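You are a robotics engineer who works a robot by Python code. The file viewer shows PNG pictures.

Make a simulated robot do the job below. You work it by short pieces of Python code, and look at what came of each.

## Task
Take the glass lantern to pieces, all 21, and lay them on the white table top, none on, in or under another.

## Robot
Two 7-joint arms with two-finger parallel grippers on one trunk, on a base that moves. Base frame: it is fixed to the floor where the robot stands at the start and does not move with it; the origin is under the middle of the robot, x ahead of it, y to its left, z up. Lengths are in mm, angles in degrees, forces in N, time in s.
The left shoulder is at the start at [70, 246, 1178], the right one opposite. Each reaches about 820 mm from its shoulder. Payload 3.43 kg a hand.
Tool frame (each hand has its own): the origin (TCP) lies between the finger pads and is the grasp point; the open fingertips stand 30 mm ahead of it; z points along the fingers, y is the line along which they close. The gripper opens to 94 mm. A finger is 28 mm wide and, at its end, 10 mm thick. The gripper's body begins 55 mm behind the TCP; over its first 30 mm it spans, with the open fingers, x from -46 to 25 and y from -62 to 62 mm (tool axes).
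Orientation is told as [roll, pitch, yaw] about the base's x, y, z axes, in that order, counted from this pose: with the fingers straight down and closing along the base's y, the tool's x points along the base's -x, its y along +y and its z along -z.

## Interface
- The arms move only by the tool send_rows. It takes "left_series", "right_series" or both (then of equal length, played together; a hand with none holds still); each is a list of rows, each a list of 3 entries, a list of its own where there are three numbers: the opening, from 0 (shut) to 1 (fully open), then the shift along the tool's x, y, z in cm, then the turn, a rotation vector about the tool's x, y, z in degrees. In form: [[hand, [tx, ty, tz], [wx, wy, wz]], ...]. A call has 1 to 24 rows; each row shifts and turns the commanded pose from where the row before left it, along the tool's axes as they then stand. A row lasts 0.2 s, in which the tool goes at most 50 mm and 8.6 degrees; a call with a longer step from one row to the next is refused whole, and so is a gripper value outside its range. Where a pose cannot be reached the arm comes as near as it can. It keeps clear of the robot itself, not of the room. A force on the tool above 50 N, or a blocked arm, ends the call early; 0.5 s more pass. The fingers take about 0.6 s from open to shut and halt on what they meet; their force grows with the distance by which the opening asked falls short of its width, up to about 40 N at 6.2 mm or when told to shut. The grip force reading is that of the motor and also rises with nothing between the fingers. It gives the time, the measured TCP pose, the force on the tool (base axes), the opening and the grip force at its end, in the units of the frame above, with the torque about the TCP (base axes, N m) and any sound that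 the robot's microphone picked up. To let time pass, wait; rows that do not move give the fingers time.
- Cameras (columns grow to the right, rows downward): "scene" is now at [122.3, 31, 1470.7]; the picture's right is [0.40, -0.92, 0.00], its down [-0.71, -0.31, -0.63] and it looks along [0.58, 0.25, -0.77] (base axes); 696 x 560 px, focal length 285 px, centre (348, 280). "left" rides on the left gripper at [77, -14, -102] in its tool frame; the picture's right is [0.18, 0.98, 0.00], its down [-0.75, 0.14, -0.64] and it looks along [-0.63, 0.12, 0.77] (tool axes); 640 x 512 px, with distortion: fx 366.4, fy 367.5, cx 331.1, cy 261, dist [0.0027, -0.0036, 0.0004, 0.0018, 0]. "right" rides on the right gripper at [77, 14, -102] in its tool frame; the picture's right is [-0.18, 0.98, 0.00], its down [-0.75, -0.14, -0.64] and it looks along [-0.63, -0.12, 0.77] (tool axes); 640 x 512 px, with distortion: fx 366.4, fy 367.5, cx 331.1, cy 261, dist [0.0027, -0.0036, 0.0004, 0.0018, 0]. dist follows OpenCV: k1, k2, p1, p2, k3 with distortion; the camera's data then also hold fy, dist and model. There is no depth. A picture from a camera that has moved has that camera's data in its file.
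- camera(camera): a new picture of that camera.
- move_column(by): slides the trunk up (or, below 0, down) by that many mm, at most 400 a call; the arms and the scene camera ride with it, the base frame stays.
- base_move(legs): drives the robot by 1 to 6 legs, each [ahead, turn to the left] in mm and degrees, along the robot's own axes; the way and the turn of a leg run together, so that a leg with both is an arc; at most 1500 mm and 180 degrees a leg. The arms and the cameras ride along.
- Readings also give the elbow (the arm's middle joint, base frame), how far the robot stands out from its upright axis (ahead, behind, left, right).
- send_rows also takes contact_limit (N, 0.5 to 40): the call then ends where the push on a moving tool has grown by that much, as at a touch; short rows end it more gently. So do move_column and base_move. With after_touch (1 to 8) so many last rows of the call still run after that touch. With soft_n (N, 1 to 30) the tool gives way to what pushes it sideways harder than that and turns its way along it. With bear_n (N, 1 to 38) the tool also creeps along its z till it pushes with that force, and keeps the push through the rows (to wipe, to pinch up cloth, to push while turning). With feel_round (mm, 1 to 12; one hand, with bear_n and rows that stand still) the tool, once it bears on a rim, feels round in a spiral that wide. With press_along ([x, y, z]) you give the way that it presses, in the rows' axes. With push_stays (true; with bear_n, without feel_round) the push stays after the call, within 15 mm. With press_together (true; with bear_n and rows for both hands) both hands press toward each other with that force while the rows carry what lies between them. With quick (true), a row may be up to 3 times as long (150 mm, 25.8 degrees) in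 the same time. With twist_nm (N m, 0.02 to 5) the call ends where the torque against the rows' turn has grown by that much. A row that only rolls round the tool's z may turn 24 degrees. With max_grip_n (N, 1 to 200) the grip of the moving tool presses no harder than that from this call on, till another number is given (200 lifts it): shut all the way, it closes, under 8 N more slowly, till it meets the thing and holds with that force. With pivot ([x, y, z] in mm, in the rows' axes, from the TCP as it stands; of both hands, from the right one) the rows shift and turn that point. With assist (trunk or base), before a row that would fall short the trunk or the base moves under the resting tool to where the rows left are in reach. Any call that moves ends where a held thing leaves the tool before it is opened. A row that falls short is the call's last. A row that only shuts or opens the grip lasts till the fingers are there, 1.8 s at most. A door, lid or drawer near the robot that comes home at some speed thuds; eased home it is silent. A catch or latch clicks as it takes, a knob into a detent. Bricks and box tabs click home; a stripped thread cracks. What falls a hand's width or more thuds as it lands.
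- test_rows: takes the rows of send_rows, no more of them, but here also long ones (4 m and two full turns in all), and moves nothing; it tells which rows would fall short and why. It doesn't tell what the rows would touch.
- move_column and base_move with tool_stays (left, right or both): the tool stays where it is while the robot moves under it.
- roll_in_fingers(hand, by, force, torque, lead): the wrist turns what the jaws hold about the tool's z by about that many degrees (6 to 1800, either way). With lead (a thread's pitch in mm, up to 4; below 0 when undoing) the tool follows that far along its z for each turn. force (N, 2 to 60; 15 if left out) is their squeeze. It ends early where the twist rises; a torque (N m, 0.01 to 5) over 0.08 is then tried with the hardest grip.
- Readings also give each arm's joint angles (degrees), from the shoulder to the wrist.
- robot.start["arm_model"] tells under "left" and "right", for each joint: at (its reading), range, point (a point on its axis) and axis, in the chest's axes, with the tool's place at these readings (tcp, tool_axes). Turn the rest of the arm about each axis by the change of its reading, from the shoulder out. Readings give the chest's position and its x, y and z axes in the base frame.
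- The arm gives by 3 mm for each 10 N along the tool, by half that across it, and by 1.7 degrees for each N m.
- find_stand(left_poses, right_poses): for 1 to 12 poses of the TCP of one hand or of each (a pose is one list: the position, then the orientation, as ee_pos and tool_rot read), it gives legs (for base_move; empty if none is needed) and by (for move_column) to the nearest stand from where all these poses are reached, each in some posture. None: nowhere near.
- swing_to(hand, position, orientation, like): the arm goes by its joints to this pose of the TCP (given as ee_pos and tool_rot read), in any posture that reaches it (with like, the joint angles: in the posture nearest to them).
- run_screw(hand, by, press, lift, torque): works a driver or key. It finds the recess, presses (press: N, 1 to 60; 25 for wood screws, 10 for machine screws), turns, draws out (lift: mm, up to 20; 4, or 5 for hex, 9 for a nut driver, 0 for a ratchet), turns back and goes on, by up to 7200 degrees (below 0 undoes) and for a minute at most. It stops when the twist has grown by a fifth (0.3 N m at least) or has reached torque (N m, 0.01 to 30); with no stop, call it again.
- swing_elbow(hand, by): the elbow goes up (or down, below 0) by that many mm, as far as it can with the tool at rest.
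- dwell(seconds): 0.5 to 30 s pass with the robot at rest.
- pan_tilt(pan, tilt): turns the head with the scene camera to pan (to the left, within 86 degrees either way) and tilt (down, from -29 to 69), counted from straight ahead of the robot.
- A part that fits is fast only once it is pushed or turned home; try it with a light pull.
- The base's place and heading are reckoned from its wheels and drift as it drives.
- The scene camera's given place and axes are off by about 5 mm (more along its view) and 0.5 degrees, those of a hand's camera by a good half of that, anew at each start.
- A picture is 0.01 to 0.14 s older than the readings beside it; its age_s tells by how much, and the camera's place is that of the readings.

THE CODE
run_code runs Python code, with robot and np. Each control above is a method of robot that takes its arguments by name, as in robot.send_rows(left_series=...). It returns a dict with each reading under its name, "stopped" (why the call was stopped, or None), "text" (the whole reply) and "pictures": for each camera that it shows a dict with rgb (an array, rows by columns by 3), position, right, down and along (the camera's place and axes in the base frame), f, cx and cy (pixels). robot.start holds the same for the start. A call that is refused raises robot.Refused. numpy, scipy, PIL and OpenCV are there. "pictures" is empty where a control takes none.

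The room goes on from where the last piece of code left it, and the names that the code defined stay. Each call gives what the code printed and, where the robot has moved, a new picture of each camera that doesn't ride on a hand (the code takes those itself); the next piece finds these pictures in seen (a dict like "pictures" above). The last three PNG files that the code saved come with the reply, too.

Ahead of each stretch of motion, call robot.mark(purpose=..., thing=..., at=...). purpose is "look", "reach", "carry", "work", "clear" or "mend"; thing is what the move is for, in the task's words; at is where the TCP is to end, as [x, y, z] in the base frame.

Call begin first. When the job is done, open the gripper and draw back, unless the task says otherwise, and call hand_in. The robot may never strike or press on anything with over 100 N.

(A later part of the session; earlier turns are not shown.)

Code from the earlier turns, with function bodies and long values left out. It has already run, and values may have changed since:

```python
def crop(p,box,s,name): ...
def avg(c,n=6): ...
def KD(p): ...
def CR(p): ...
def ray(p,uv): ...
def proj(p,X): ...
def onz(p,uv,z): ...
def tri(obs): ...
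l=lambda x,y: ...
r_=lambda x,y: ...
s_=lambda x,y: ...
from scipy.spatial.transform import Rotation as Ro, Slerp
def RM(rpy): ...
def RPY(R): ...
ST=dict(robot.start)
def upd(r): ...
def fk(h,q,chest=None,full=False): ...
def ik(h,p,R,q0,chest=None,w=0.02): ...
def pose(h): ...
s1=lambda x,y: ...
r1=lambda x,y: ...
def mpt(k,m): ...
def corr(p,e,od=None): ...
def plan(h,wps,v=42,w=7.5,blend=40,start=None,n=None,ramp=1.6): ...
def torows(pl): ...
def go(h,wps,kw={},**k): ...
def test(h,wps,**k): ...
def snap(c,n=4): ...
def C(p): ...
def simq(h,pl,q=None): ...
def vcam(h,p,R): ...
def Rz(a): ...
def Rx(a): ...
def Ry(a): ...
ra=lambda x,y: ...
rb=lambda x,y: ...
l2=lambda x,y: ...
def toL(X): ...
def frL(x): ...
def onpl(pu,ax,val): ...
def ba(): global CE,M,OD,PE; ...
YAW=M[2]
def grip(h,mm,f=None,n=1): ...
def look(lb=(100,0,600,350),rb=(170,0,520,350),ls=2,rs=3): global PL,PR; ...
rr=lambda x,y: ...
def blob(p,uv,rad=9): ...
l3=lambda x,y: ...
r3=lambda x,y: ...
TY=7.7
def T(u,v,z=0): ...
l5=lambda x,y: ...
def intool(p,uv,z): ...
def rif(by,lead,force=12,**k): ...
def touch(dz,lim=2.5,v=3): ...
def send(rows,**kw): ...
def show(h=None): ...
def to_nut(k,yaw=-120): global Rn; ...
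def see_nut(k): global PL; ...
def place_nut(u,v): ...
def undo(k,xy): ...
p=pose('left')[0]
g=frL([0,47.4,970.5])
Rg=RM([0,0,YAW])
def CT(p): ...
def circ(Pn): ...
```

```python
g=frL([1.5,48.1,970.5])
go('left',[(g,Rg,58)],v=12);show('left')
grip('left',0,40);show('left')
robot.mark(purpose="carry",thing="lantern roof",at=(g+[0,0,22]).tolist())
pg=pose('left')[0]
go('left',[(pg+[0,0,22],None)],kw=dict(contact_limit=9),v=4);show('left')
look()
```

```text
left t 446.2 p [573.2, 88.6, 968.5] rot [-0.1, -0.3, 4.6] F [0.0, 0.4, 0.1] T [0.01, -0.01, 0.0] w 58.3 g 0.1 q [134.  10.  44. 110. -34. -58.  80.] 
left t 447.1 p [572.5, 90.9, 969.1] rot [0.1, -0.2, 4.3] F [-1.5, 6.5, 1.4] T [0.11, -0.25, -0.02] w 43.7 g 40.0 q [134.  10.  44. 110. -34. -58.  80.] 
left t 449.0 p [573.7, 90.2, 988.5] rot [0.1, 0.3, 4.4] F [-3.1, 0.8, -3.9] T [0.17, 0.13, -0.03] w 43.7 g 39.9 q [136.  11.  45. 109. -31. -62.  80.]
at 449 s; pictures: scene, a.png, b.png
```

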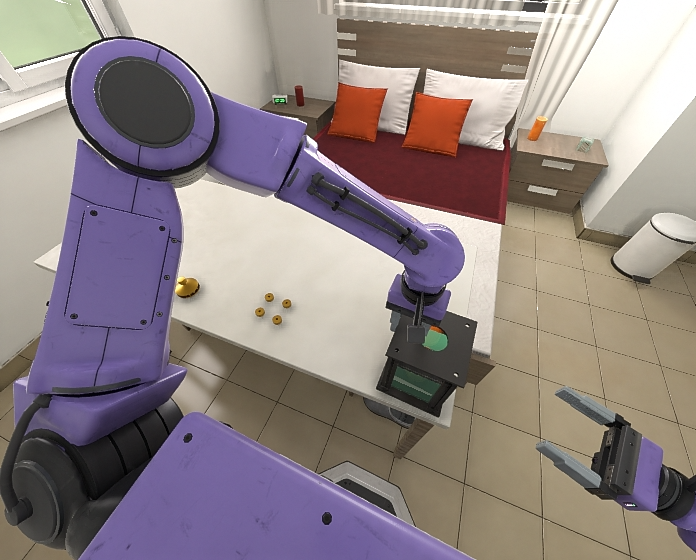

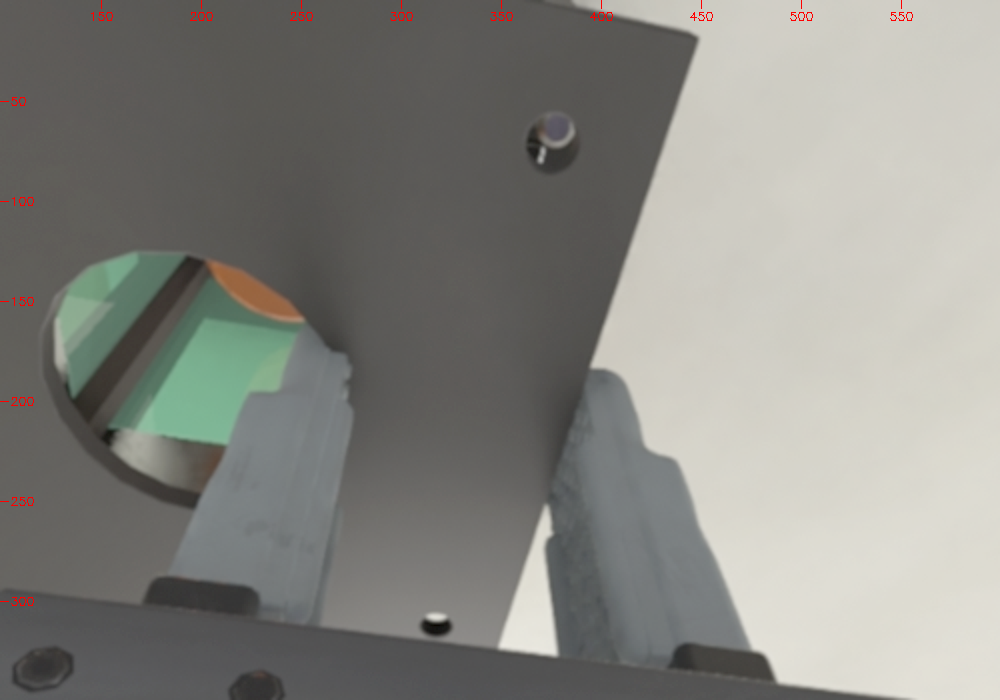

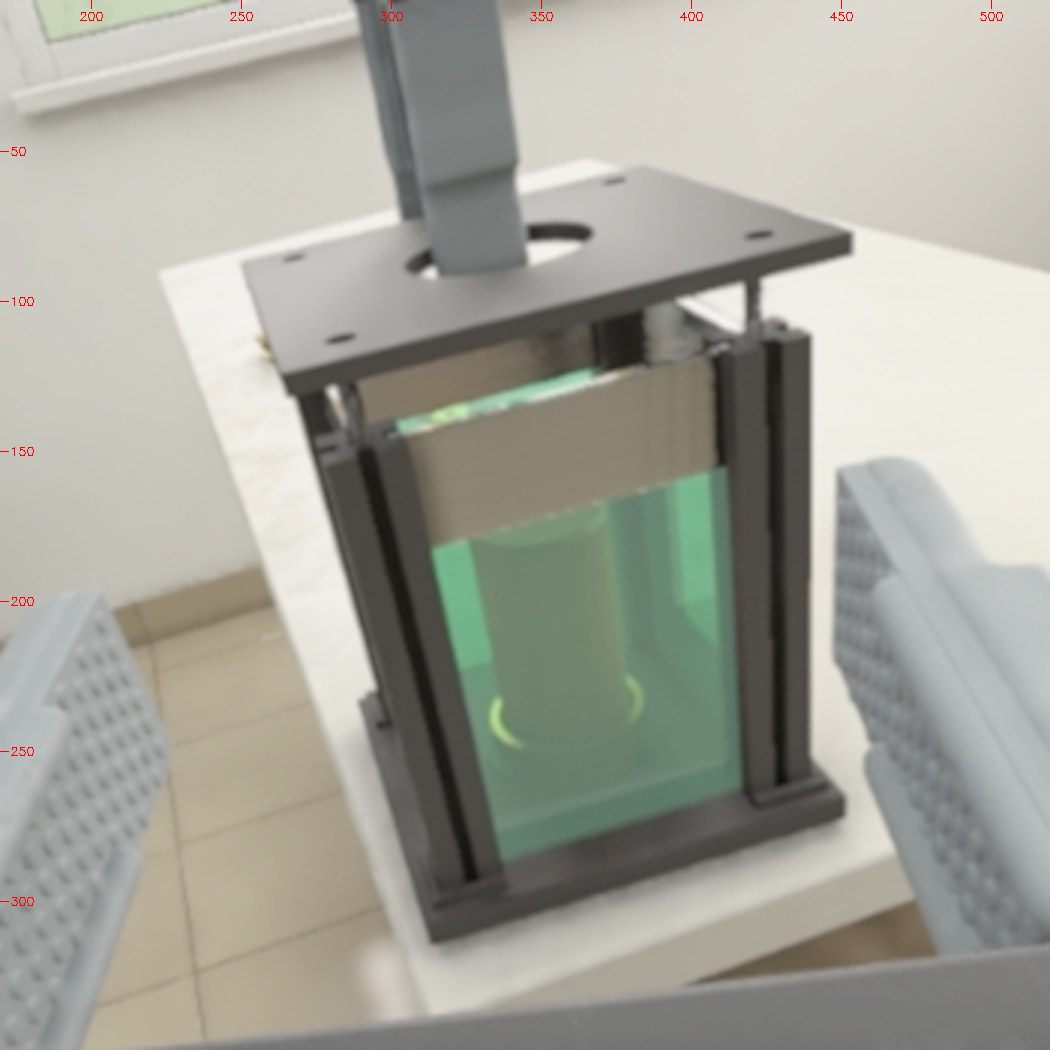

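```python
p=pose('left')[0]
d=T(118,698,44);Rd=RM([0,0,TY])
robot.mark(purpose="carry",thing="lantern roof",at=(d-[0,0,13]).tolist())
r=go('left',[(p+[0,0,10],None)],kw=dict(contact_limit=6),v=5);show('left')
assert not r['stopped'] and abs(ST['left_wrist_force'][0])<2.5
p=pose('left')[0]
go('left',[(p+[0,0,25],None),([565,280,1020],Rd),(d+[0,0,90],None),(d,None)],v=40,ramp=2.5);show('left')
look()
```

```text
left t 450.1 p [575.1, 89.9, 1000.9] rot [0.1, 0.0, 4.4] F [0.1, 0.2, -2.6] T [0.17, 0.0, 0.02] w 43.7 g 40.2 q [138.  12.  46. 110. -29. -63.  79.] 
left t 454.7 p [519.9, 641.6, 822.3] rot [-0.3, 0.0, 7.9] F [0.2, 1.0, -2.8] T [0.16, 0.04, 0.01] w 43.7 g 39.8 q [128.  70.   8.  78. -47. -59.   7.]
at 455 s; pictures: scene, a.png, b.png
```

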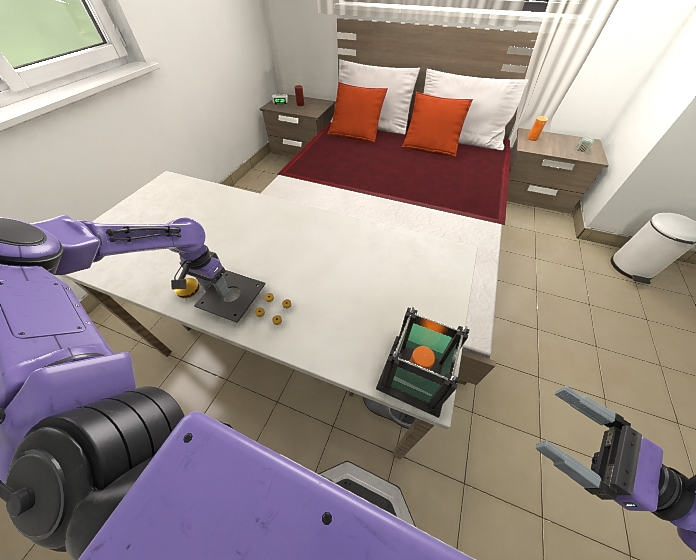

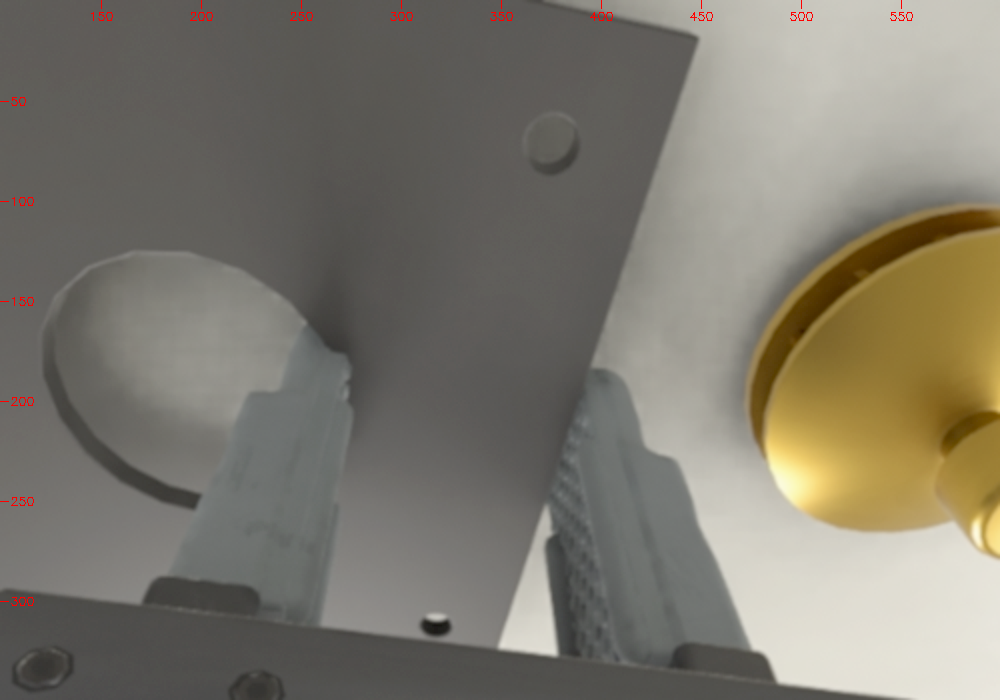

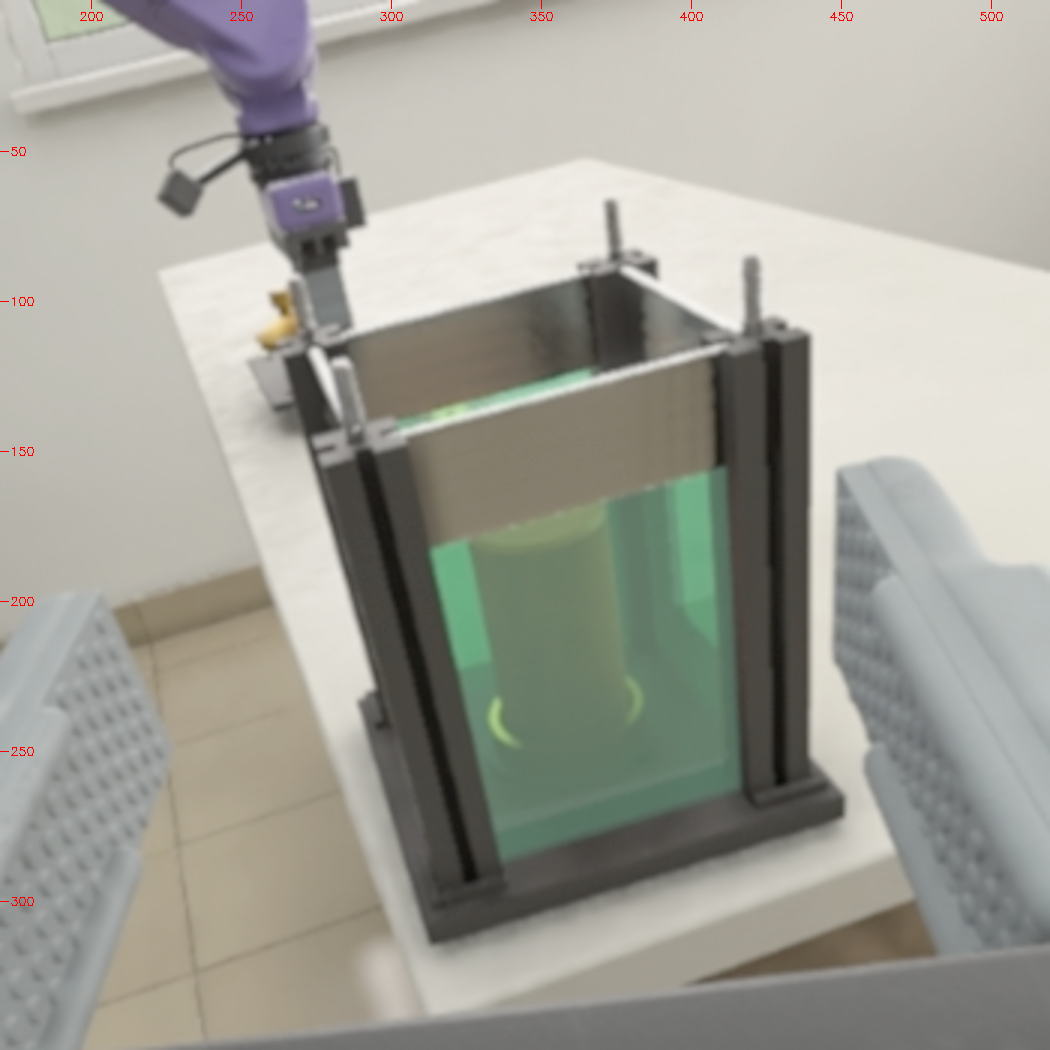

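```python
r=touch(16,v=2.5);show('left')
assert r['stopped']
robot.mark(purpose="clear",thing="lantern roof",at=(pose('left')[0]+[0,0,70]).tolist())
grip('left',58);show('left')
look(rb=(250,55,450,200),rs=6)
PS=snap('scene');crop(PS,(370,295,480,425),8,'c.png')
```

```text
>> ["stopped in row 8 (left hand): the force on the tool changed by as much as was asked; the commanded pose now lies on the row's line, as far along as th"]
left t 456.7 p [519.7, 641.4, 811.0] rot [-0.3, 0.0, 7.9] F [0.2, -1.9, -2.3] T [0.13, -0.01, 0.0] w 43.7 g 39.7 q [124.  69.  10.  77. -46. -57.   5.] STOP
left t 457.5 p [520.0, 641.5, 811.0] rot [-0.2, 0.0, 7.9] F [-0.2, 0.0, 0.3] T [-0.01, 0.02, -0.03] w 58.6 g 1.0 q [124.  69.  10.  77. -46. -57.   5.]
at 458 s; pictures: scene, a.png, b.png, c.png
```

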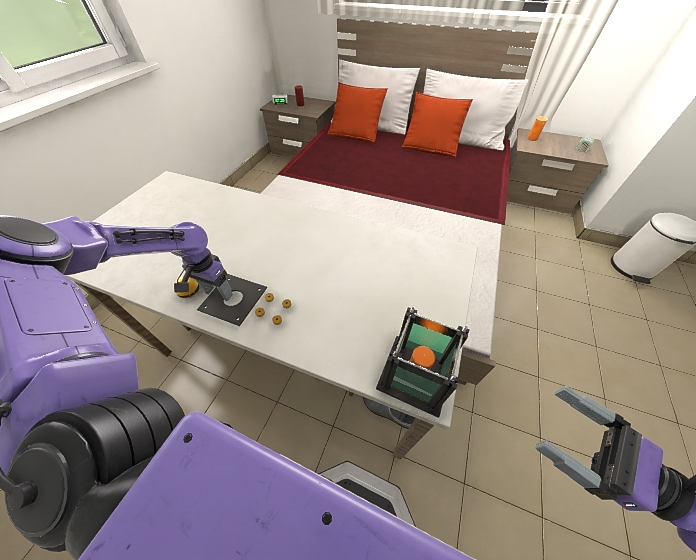

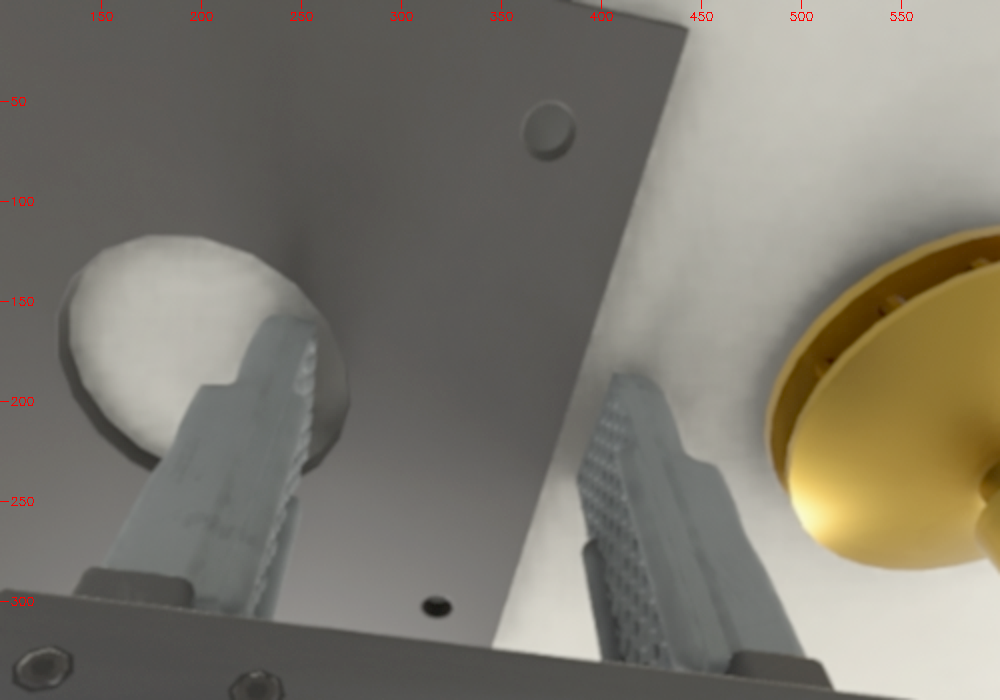

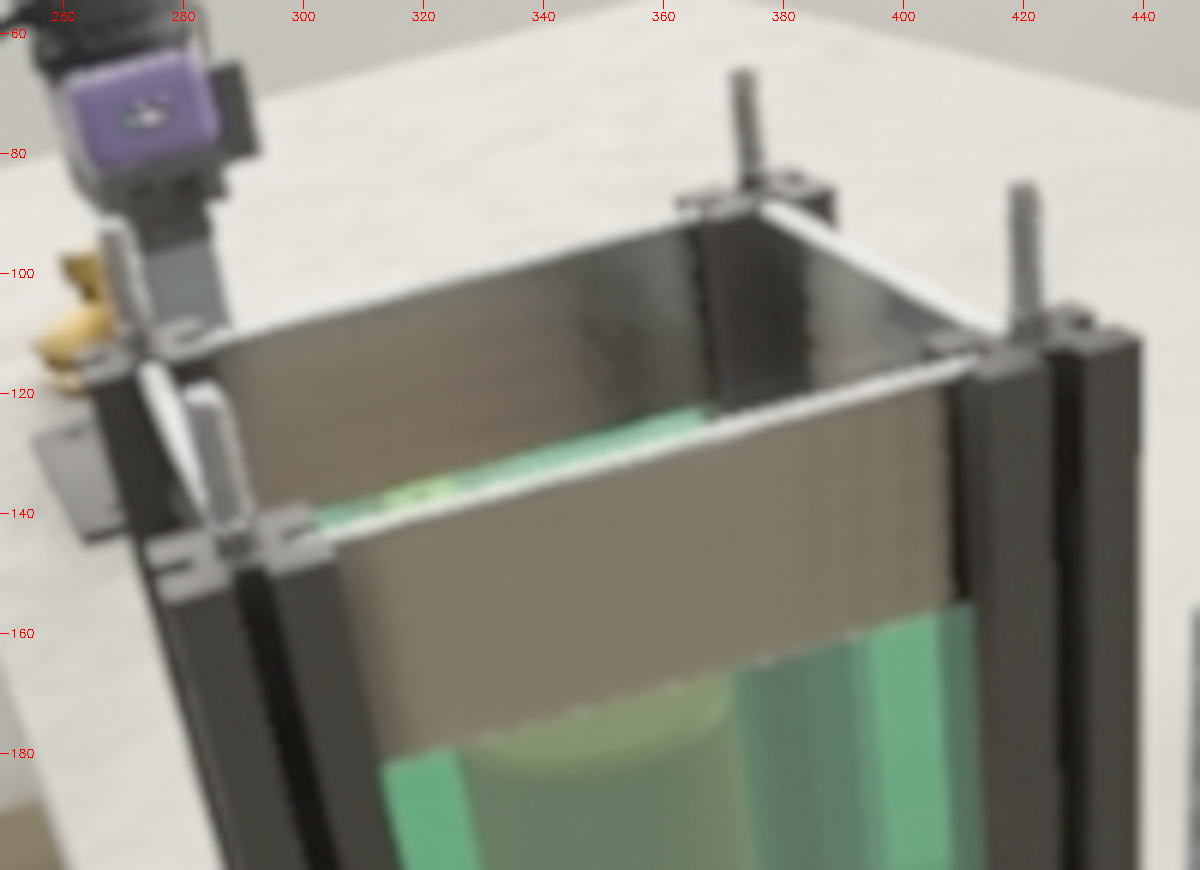

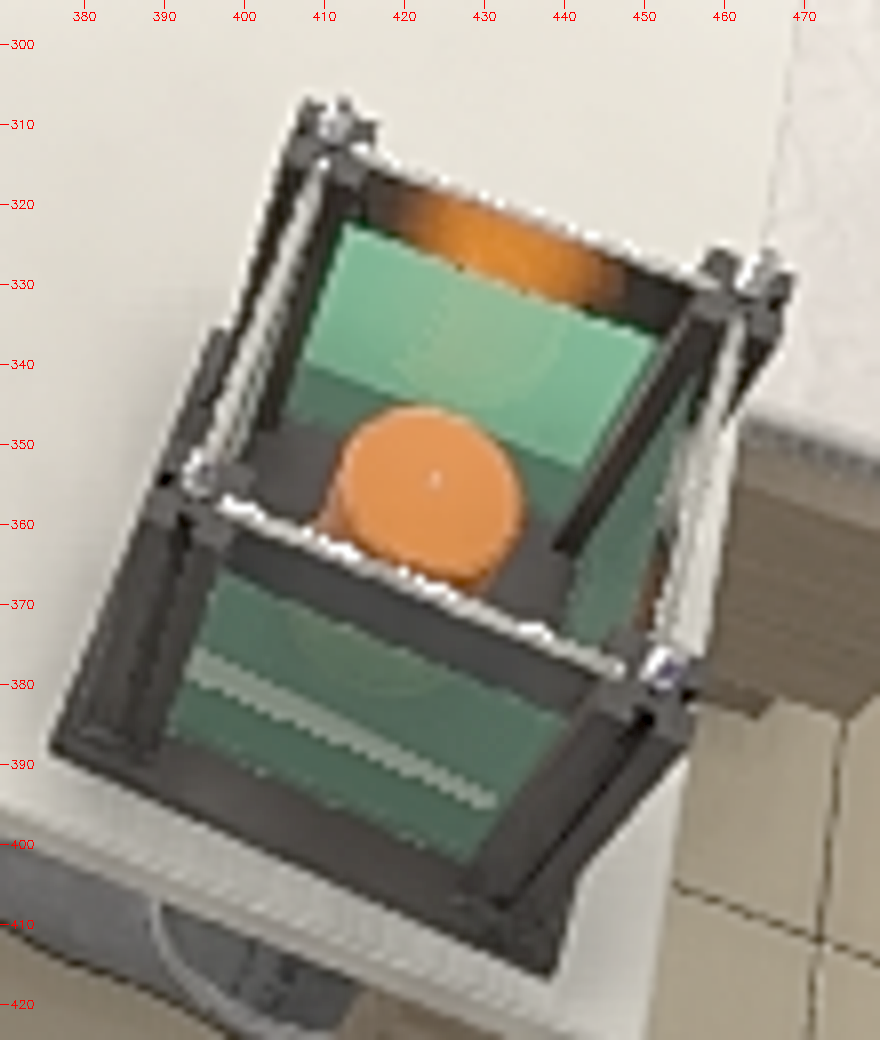

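```python
SIDE={'L':([0,55],YAW),'R':([0,-55],YAW),'N':([-55,0],YAW-90),'F':([55,0],YAW-90)}
def to_side(k,thing,z,zg,lift=70,op=24):
    global Rg
    xy,yaw=SIDE[k];g=frL([xy[0],xy[1],z]);Rg=RM([0,0,yaw]);p,R=pose('left')
    robot.mark(purpose="reach",thing=thing,at=[g[0],g[1],zg])
    Rm=Slerp([0,1],Ro.from_matrix([R,Rg]))(0.6).as_matrix()
    mid=np.array([(p[0]+g[0])/2,max((p[1]+g[1])/2,min(p[1],260)),1030])
    r=go('left',[(p+[0,0,lift],None),(mid,Rm,op),([g[0],g[1]+8,1028],Rg),(g,Rg)],v=46,w=8.2);show('left')
to_side('L','lantern rail',988,959)
look(lb=(100,0,560,350),rb=(250,20,450,200),rs=5)
```

```text
left t 461.5 p [573.2, 94.3, 987.8] rot [-0.1, 0.0, 4.7] F [-0.5, -0.5, 0.4] T [0.02, 0.0, 0.02] w 23.7 g 0.1 q [143.   4.  38. 110. -20. -54.  68.]
at 461 s; pictures: scene, a.png, b.png
```

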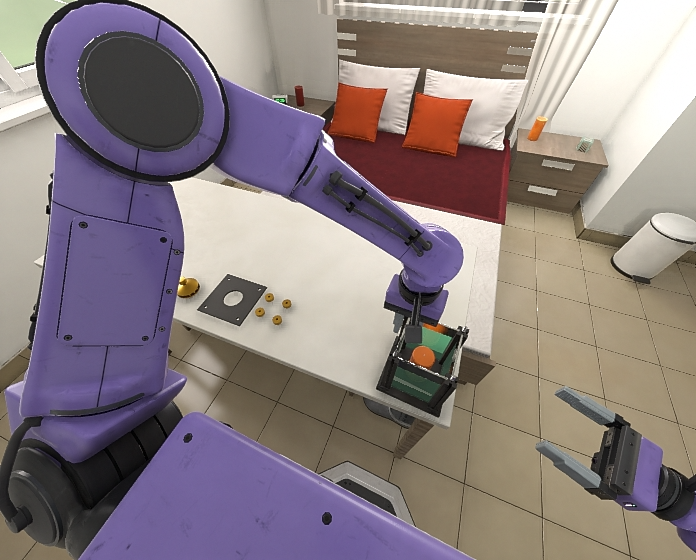

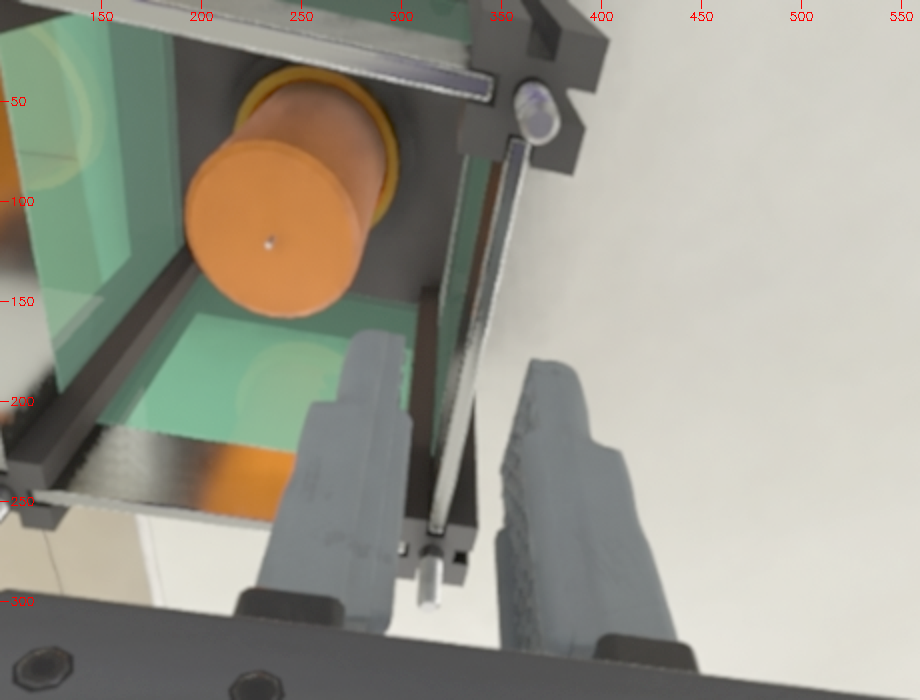

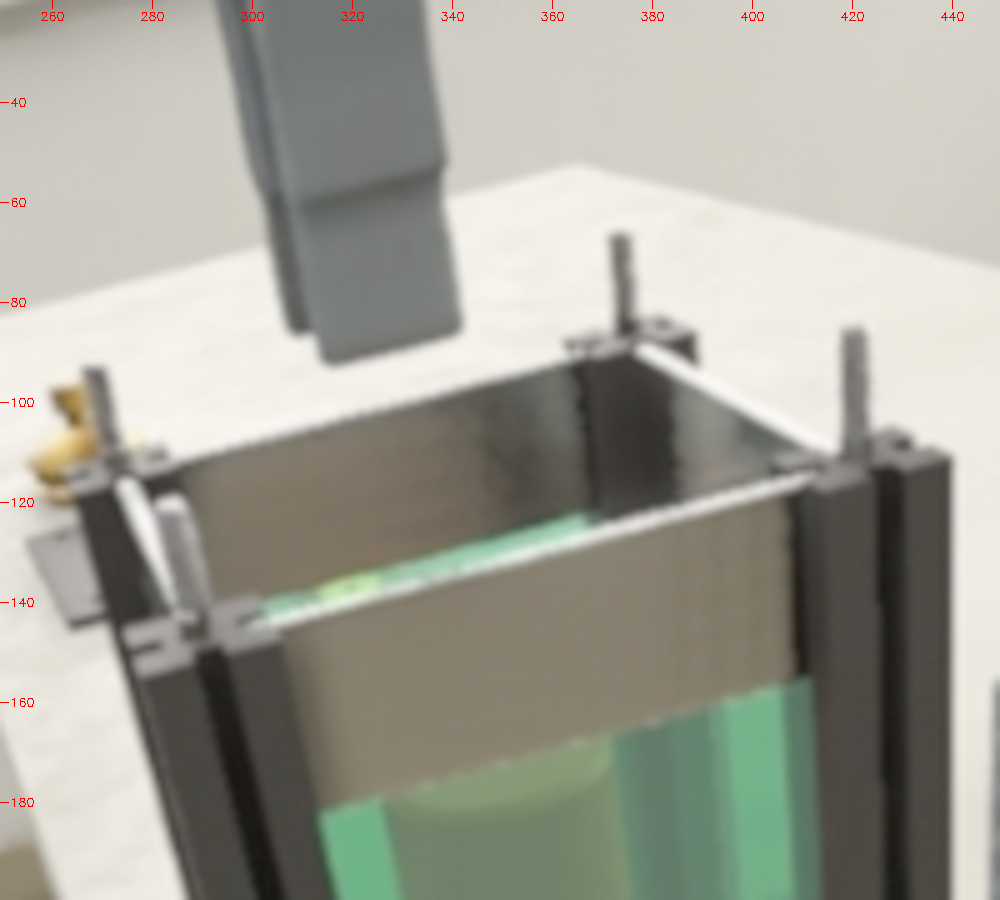

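```python
P6=PL;P6r=PR
for F in (C,CT):
    print('rail',[toL(onz(F(PL),l3(*u),943)) for u in [(511,138),(530,141),(428,531),(443,533),(491,77),(490,102),(35,492)]])
    print('post',[toL(onz(F(PL),l3(*u),943.5)) for u in [(609,41),(574,175),(457,152),(464,585)]])
    print('candle',circ([toL(onz(F(PL),l3(*u),882)) for u in [(186,215),(215,155),(275,140),(340,175),(363,240),(340,297),(285,317),(220,285)]]),'cup',circ([toL(onz(F(PL),l3(*u),806)) for u in [(235,125),(260,80),(310,66),(370,95),(398,160),(385,215)]]))
crop(PL,(300,0,420,110),8,'a.png');crop(PL,(180,10,330,170),6,'b.png')
```

```text
rail [array([-48.4,  53.4, 943. ]), array([-48.6,  56.9, 943. ]), array([ 47.5,  53.3, 943. ]), array([ 47.4,  57.3, 943. ]), array([-57.1,  47.8, 943. ]), array([-53.3,  48.4, 943. ]), array([ 53.5, -47.1, 943. ])]
post [array([-66. ,  66.1, 943.5]), array([-44.6,  66.3, 943.5]), array([-44.4,  44.1, 943.5]), array([ 64.9,  66.3, 943.5])]
candle (array([-0.1,  0.5]), np.float64(24.255589822704554)) cup (array([ 0.3, -0.3]), np.float64(29.62455523426865))
rail [array([-48.4,  54.1, 943. ]), array([-48.6,  57.7, 943. ]), array([ 47.3,  54. , 943. ]), array([ 47.3,  58.1, 943. ]), array([-57.1,  48.5, 943. ]), array([-53.4,  49.2, 943. ]), array([ 53.3, -46.2, 943. ])]
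post [array([-66. ,  66.9, 943.5]), array([-44.6,  67.1, 943.5]), array([-44.4,  44.9, 943.5]), array([ 64.7,  67.1, 943.5])]
candle (array([-0.2,  1.3]), np.float64(24.24080583588337)) cup (array([0.2, 0.4]), np.float64(29.613465762108383))
at 461 s; pictures: a.png, b.png
```

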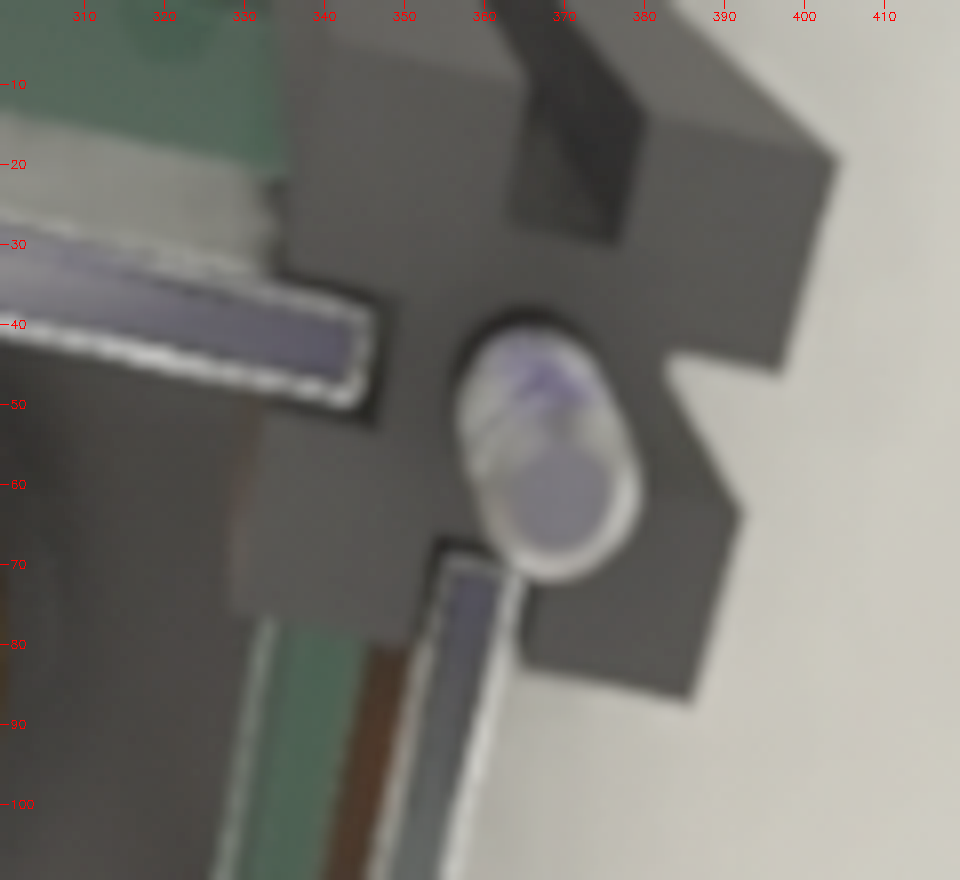

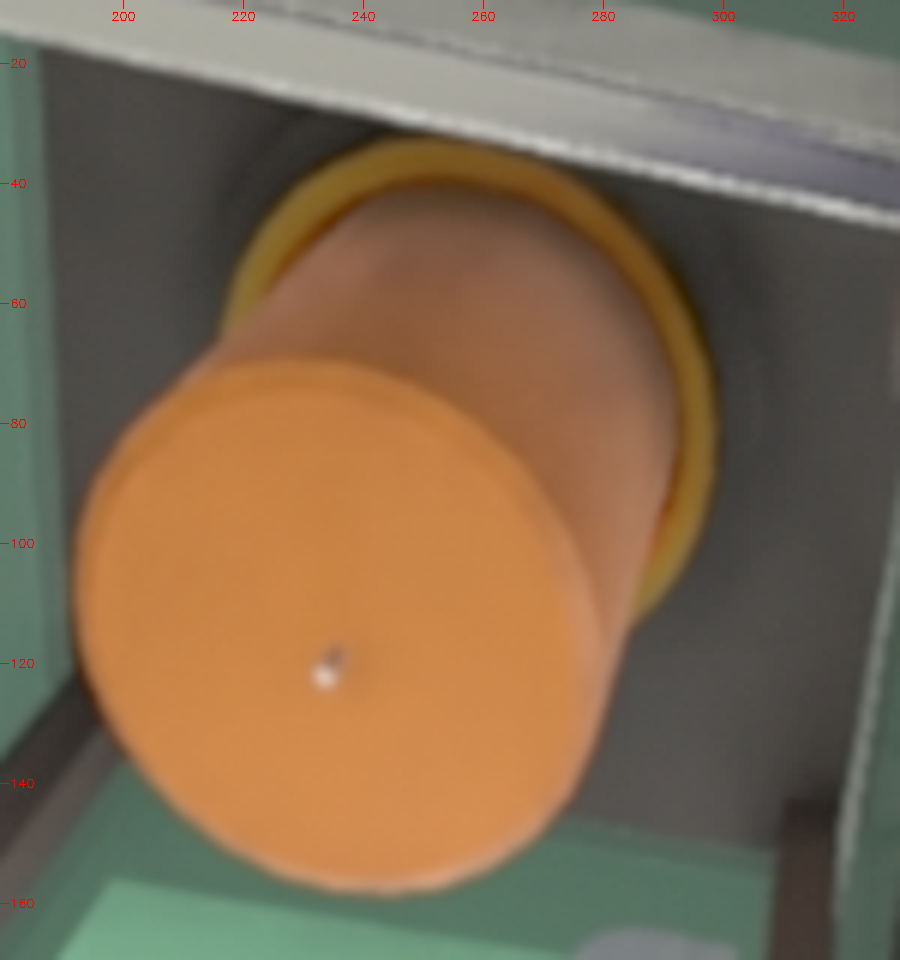

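```python
def pull(g,thing,h,f=15,lim=5,v=6,op=14):
    go('left',[(g,Rg,op)],v=12);show('left')
    grip('left',0,f);show('left')
    pg=pose('left')[0]
    robot.mark(purpose="carry",thing=thing,at=(pg+[0,0,h]).tolist())
    r=go('left',[(pg+[0,0,h],None)],kw=dict(contact_limit=lim),v=v);show('left')
    return pg
pg=pull(frL([0,55.4,959]),'lantern rail',40)
look(lb=(100,0,560,350),rb=(250,20,450,200),rs=5)
def RL(tilt=45,dirn=None): return Rz(TY if dirn is None else dirn)@Ry(-tilt)@RM([0,0,-90])
p=pose('left')[0]
for v in (225,350,475,600):
    e=T(425,v,12);d=e-RL()@[0,-2,50]
    w=[(p+[0,0,30],None),((p+d)/2*[1,1,0]+[0,20,1020],Slerp([0,1],Ro.from_matrix([Rg,RL()]))(.5).as_matrix()),(d+[0,0,50],RL()),(d,None)]
    test('left',w,w=8.2);print(simq('left',plan('left',w))[-1])
```

```text
left t 462.9 p [573.2, 98.2, 959.8] rot [-0.1, 0.0, 4.5] F [0.3, -0.3, 0.0] T [0.0, 0.04, -0.02] w 14.6 g 0.0 q [140.   2.  36. 110. -23. -49.  67.] 
left t 463.9 p [573.3, 97.9, 959.9] rot [-0.1, 0.0, 4.5] F [0.5, 0.7, -0.1] T [0.0, -0.01, 0.01] w 3.2 g 17.6 q [140.   2.  36. 110. -23. -49.  67.] 
left t 466.3 p [571.6, 98.7, 999.4] rot [-0.1, 0.0, 4.5] F [0.5, 0.0, 1.7] T [0.04, 0.02, 0.04] w 3.2 g 17.5 q [145.   4.  38. 111. -18. -55.  67.] 
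15 every row is in reach
[  99.5   -2.1   20.    61.8 -110.   -24.    24.6    0.   491.2  269.5 1194. ]
15 every row is in reach
[  99.9   19.2   27.2   68.7 -129.3  -21.2   21.6    0.   469.2  370.7 1195.4]
15 every row is in reach
[  97.7   34.1   30.    64.4 -126.1  -10.1   -1.2    0.   433.3  435.  1181.5]
17 every row is in reach
[  78.9   47.7   63.8   46.   -56.2  -18.2  -96.9    0.   387.3  476.8 1119.8]
at 466 s; pictures: scene, a.png, b.png
```

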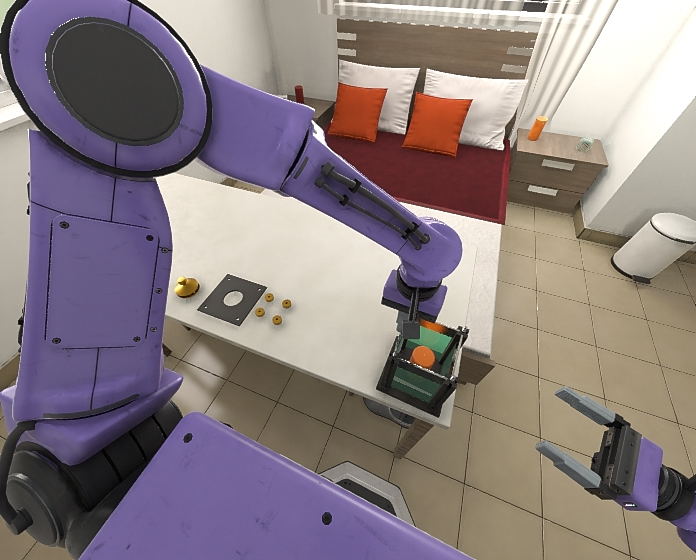

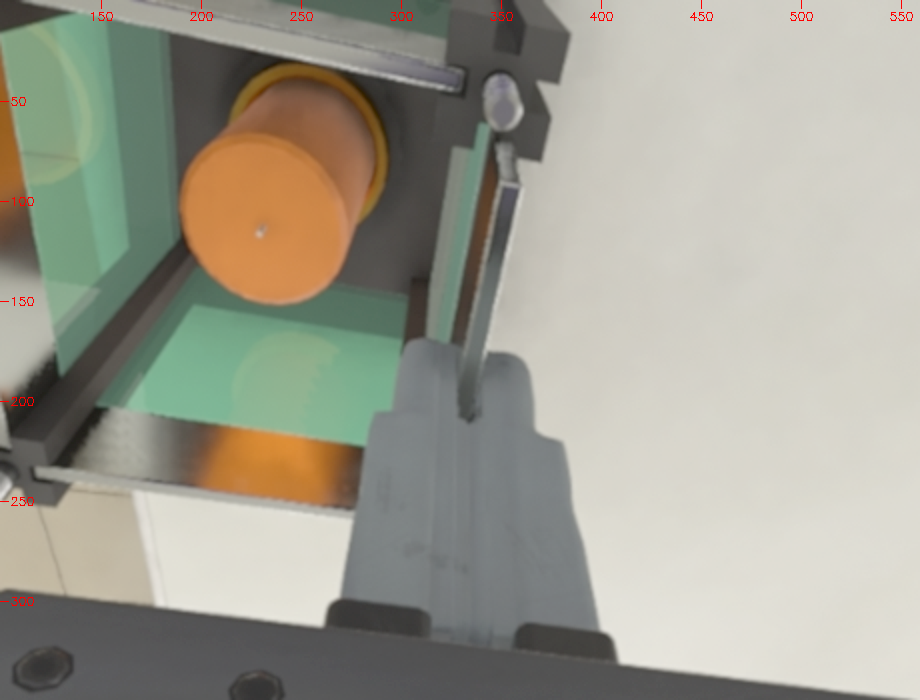

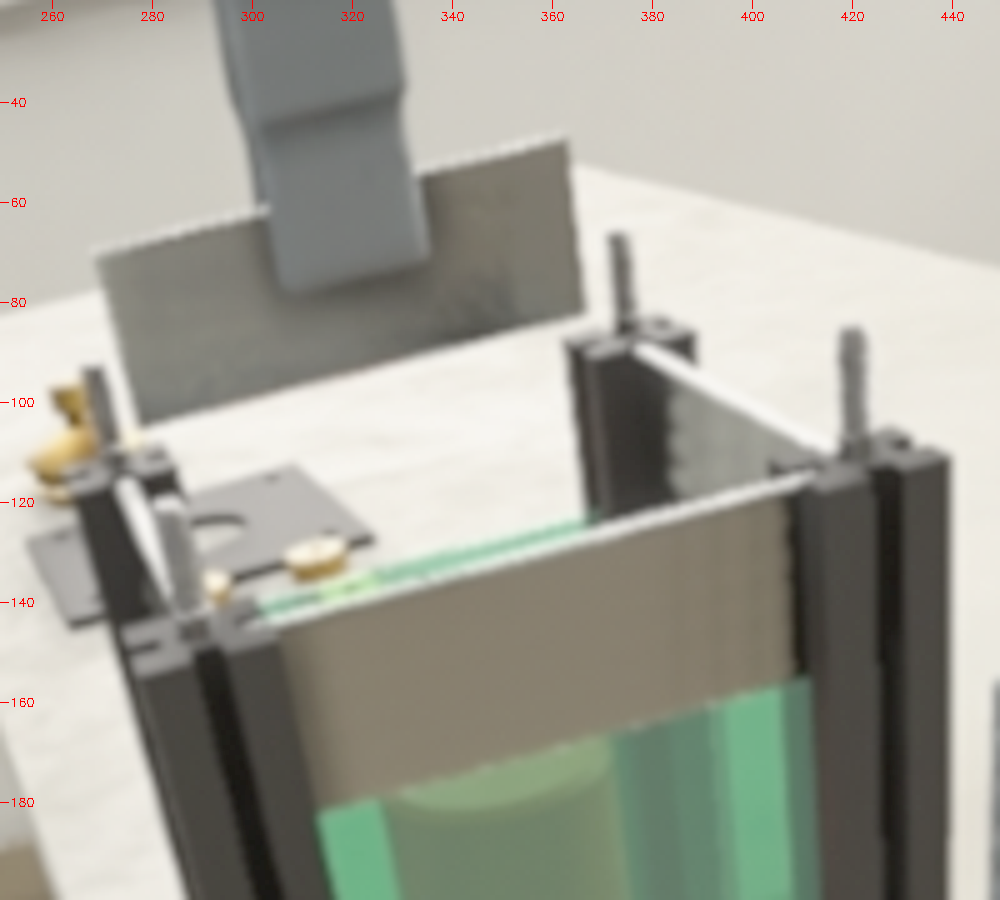

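```python
def carry_flat(u,v,zb,up=28,zt=1020,hover=12,Rl=None):
    """zb: tool z of the lower edge"""
    Rl=RL() if Rl is None else Rl
    p,R=pose('left');d=T(u,v,hover)-Rl@[0,-2,zb]
    sl=Slerp([0,1],Ro.from_matrix([R,Rl]))
    mid=np.array([(p[0]+d[0])/2+10,max((p[1]+d[1])/2+20,min(d[1],200)),zt])
    w=[(p+[0,0,up],None),(mid,sl(.55).as_matrix()),(d+[0,0,60],Rl),(d,None)]
    return w,d
w,d=carry_flat(425,230,50)
print(np.array([np.r_[x[0],RPY(x[1])] for x in plan('left',w,w=8.2)]))
robot.mark(purpose="carry",thing="lantern rail",at=(d-[0,0,12]).tolist())
r=go('left',w,w=8.2);show('left');assert not r['stopped']
r=go('left',[(d-[0,0,18],RL())],v=2.5,kw=dict(contact_limit=2));show('left')
tp,tR=pose('left');print('edge',tp+tR@[0,-2,50],'tip',tp+tR@[0,-12,30])
look(lb=(200,50,480,330),ls=3,rb=(400,40,600,200),rs=5)
```

```text
[[ 571.6   98.7  999.4   -0.1    0.     4.5]
 [ 571.6   98.7 1012.5   -0.1    0.     4.5]
 [ 590.1  111.  1026.4    2.4   -2.1   -0.9]
 [ 613.6  126.8 1025.3    5.8   -4.5   -8.1]
 [ 636.8  142.3 1024.2    9.6   -6.4  -15.5]
 [ 660.   157.8 1023.1   13.6   -7.8  -22.9]
 [ 683.2  173.3 1022.    17.8   -8.7  -30.5]
 [ 706.8  188.8 1020.4   22.1   -9.1  -38.2]
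 [ 731.4  199.5 1009.5   26.3   -8.8  -45.9]
 [ 756.4  203.4  986.9   30.5   -8.1  -53.5]
 [ 781.2  205.9  962.3   34.6   -6.7  -61. ]
 [ 805.9  208.4  937.8   38.4   -4.9  -68.4]
 [ 830.7  210.9  913.1   41.9   -2.6  -75.6]
 [ 851.9  213.   879.2   44.7   -0.3  -81.5]
 [ 854.7  213.3  842.3   45.     0.   -82.3]
 [ 854.7  213.3  829.3   45.     0.   -82.3]]
left t 469.8 p [857.4, 209.4, 830.3] rot [45.1, 0.5, -82.5] F [0.5, 0.3, -0.9] T [0.01, -0.02, 0.03] w 3.2 g 18.2 q [  99.   -2.   21.   61. -109.  -24.   23.] 
>> ["stopped in row 10 (left hand): the force on the tool changed by as much as was asked; the commanded pose now lies on the row's line, as far along as t"]
left t 472.2 p [853.4, 215.0, 815.0] rot [45.2, 0.0, -82.3] F [-0.6, 0.0, -0.2] T [0.02, 0.01, 0.01] w 3.2 g 17.6 q [  97.   -1.   21.   61. -115.  -24.   27.] STOP
edge [887.2 219.6 778.3] tip [866.1 216.7 785.3]
at 472 s; pictures: scene, a.png, b.png
```

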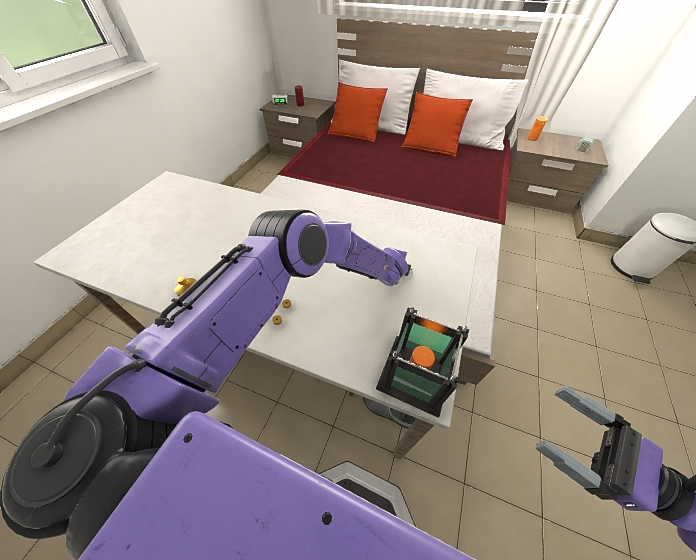

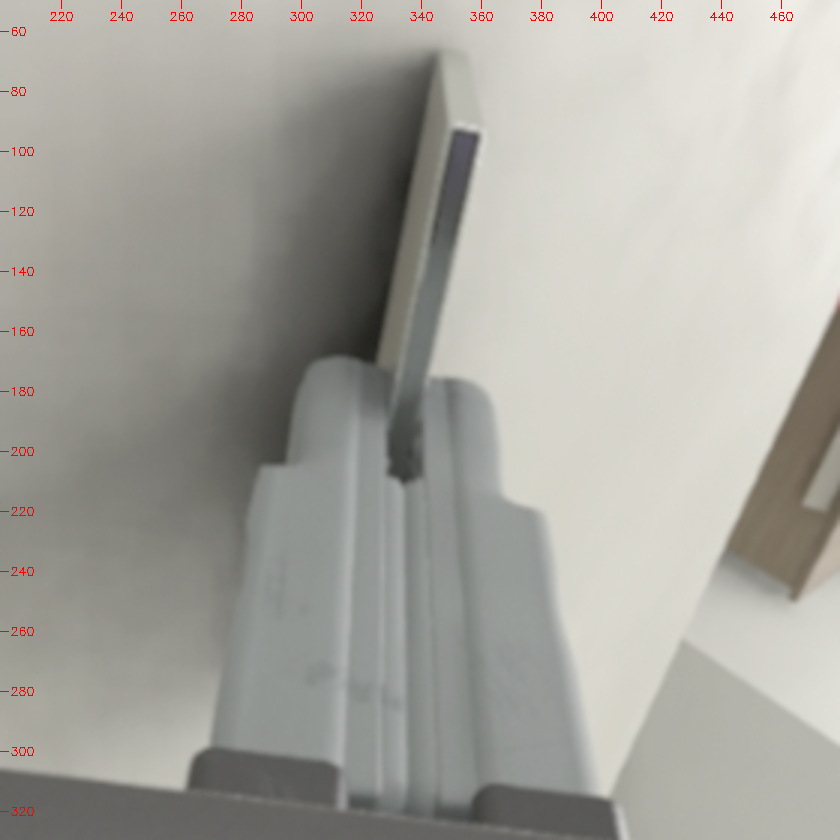

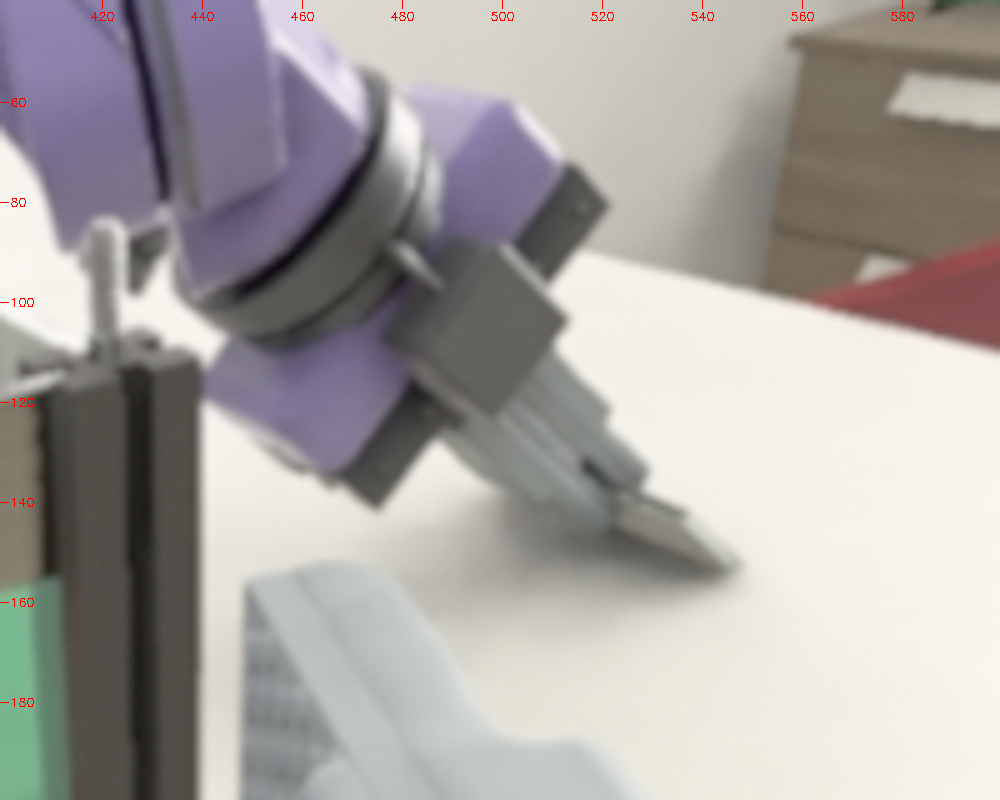

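```python
U=Rz(TY)@[1,0,0]
def release_rail():
    p=pose('left')[0]
    robot.mark(purpose="clear",thing="lantern rail",at=(p-U*32).tolist())
    grip('left',14);show('left')
    go('left',[(p-U*32+[0,0,1],None)],v=7);show('left')
release_rail()
look(lb=(200,0,520,330),ls=3,rb=(400,40,600,200),rs=5)
```

```text
left t 472.7 p [854.4, 215.4, 814.8] rot [45.2, 0.0, -82.3] F [0.0, 0.1, 0.5] T [-0.02, 0.01, 0.0] w 14.4 g 0.3 q [  97.   -1.   21.   61. -114.  -24.   27.] 
left t 474.4 p [821.2, 211.5, 817.3] rot [45.3, 0.0, -82.3] F [-0.6, -0.2, 0.2] T [0.0, -0.01, 0.04] w 14.4 g 0.1 q [ 101.    3.   24.   72. -125.  -31.   39.]
at 474 s; pictures: scene, a.png, b.png
```

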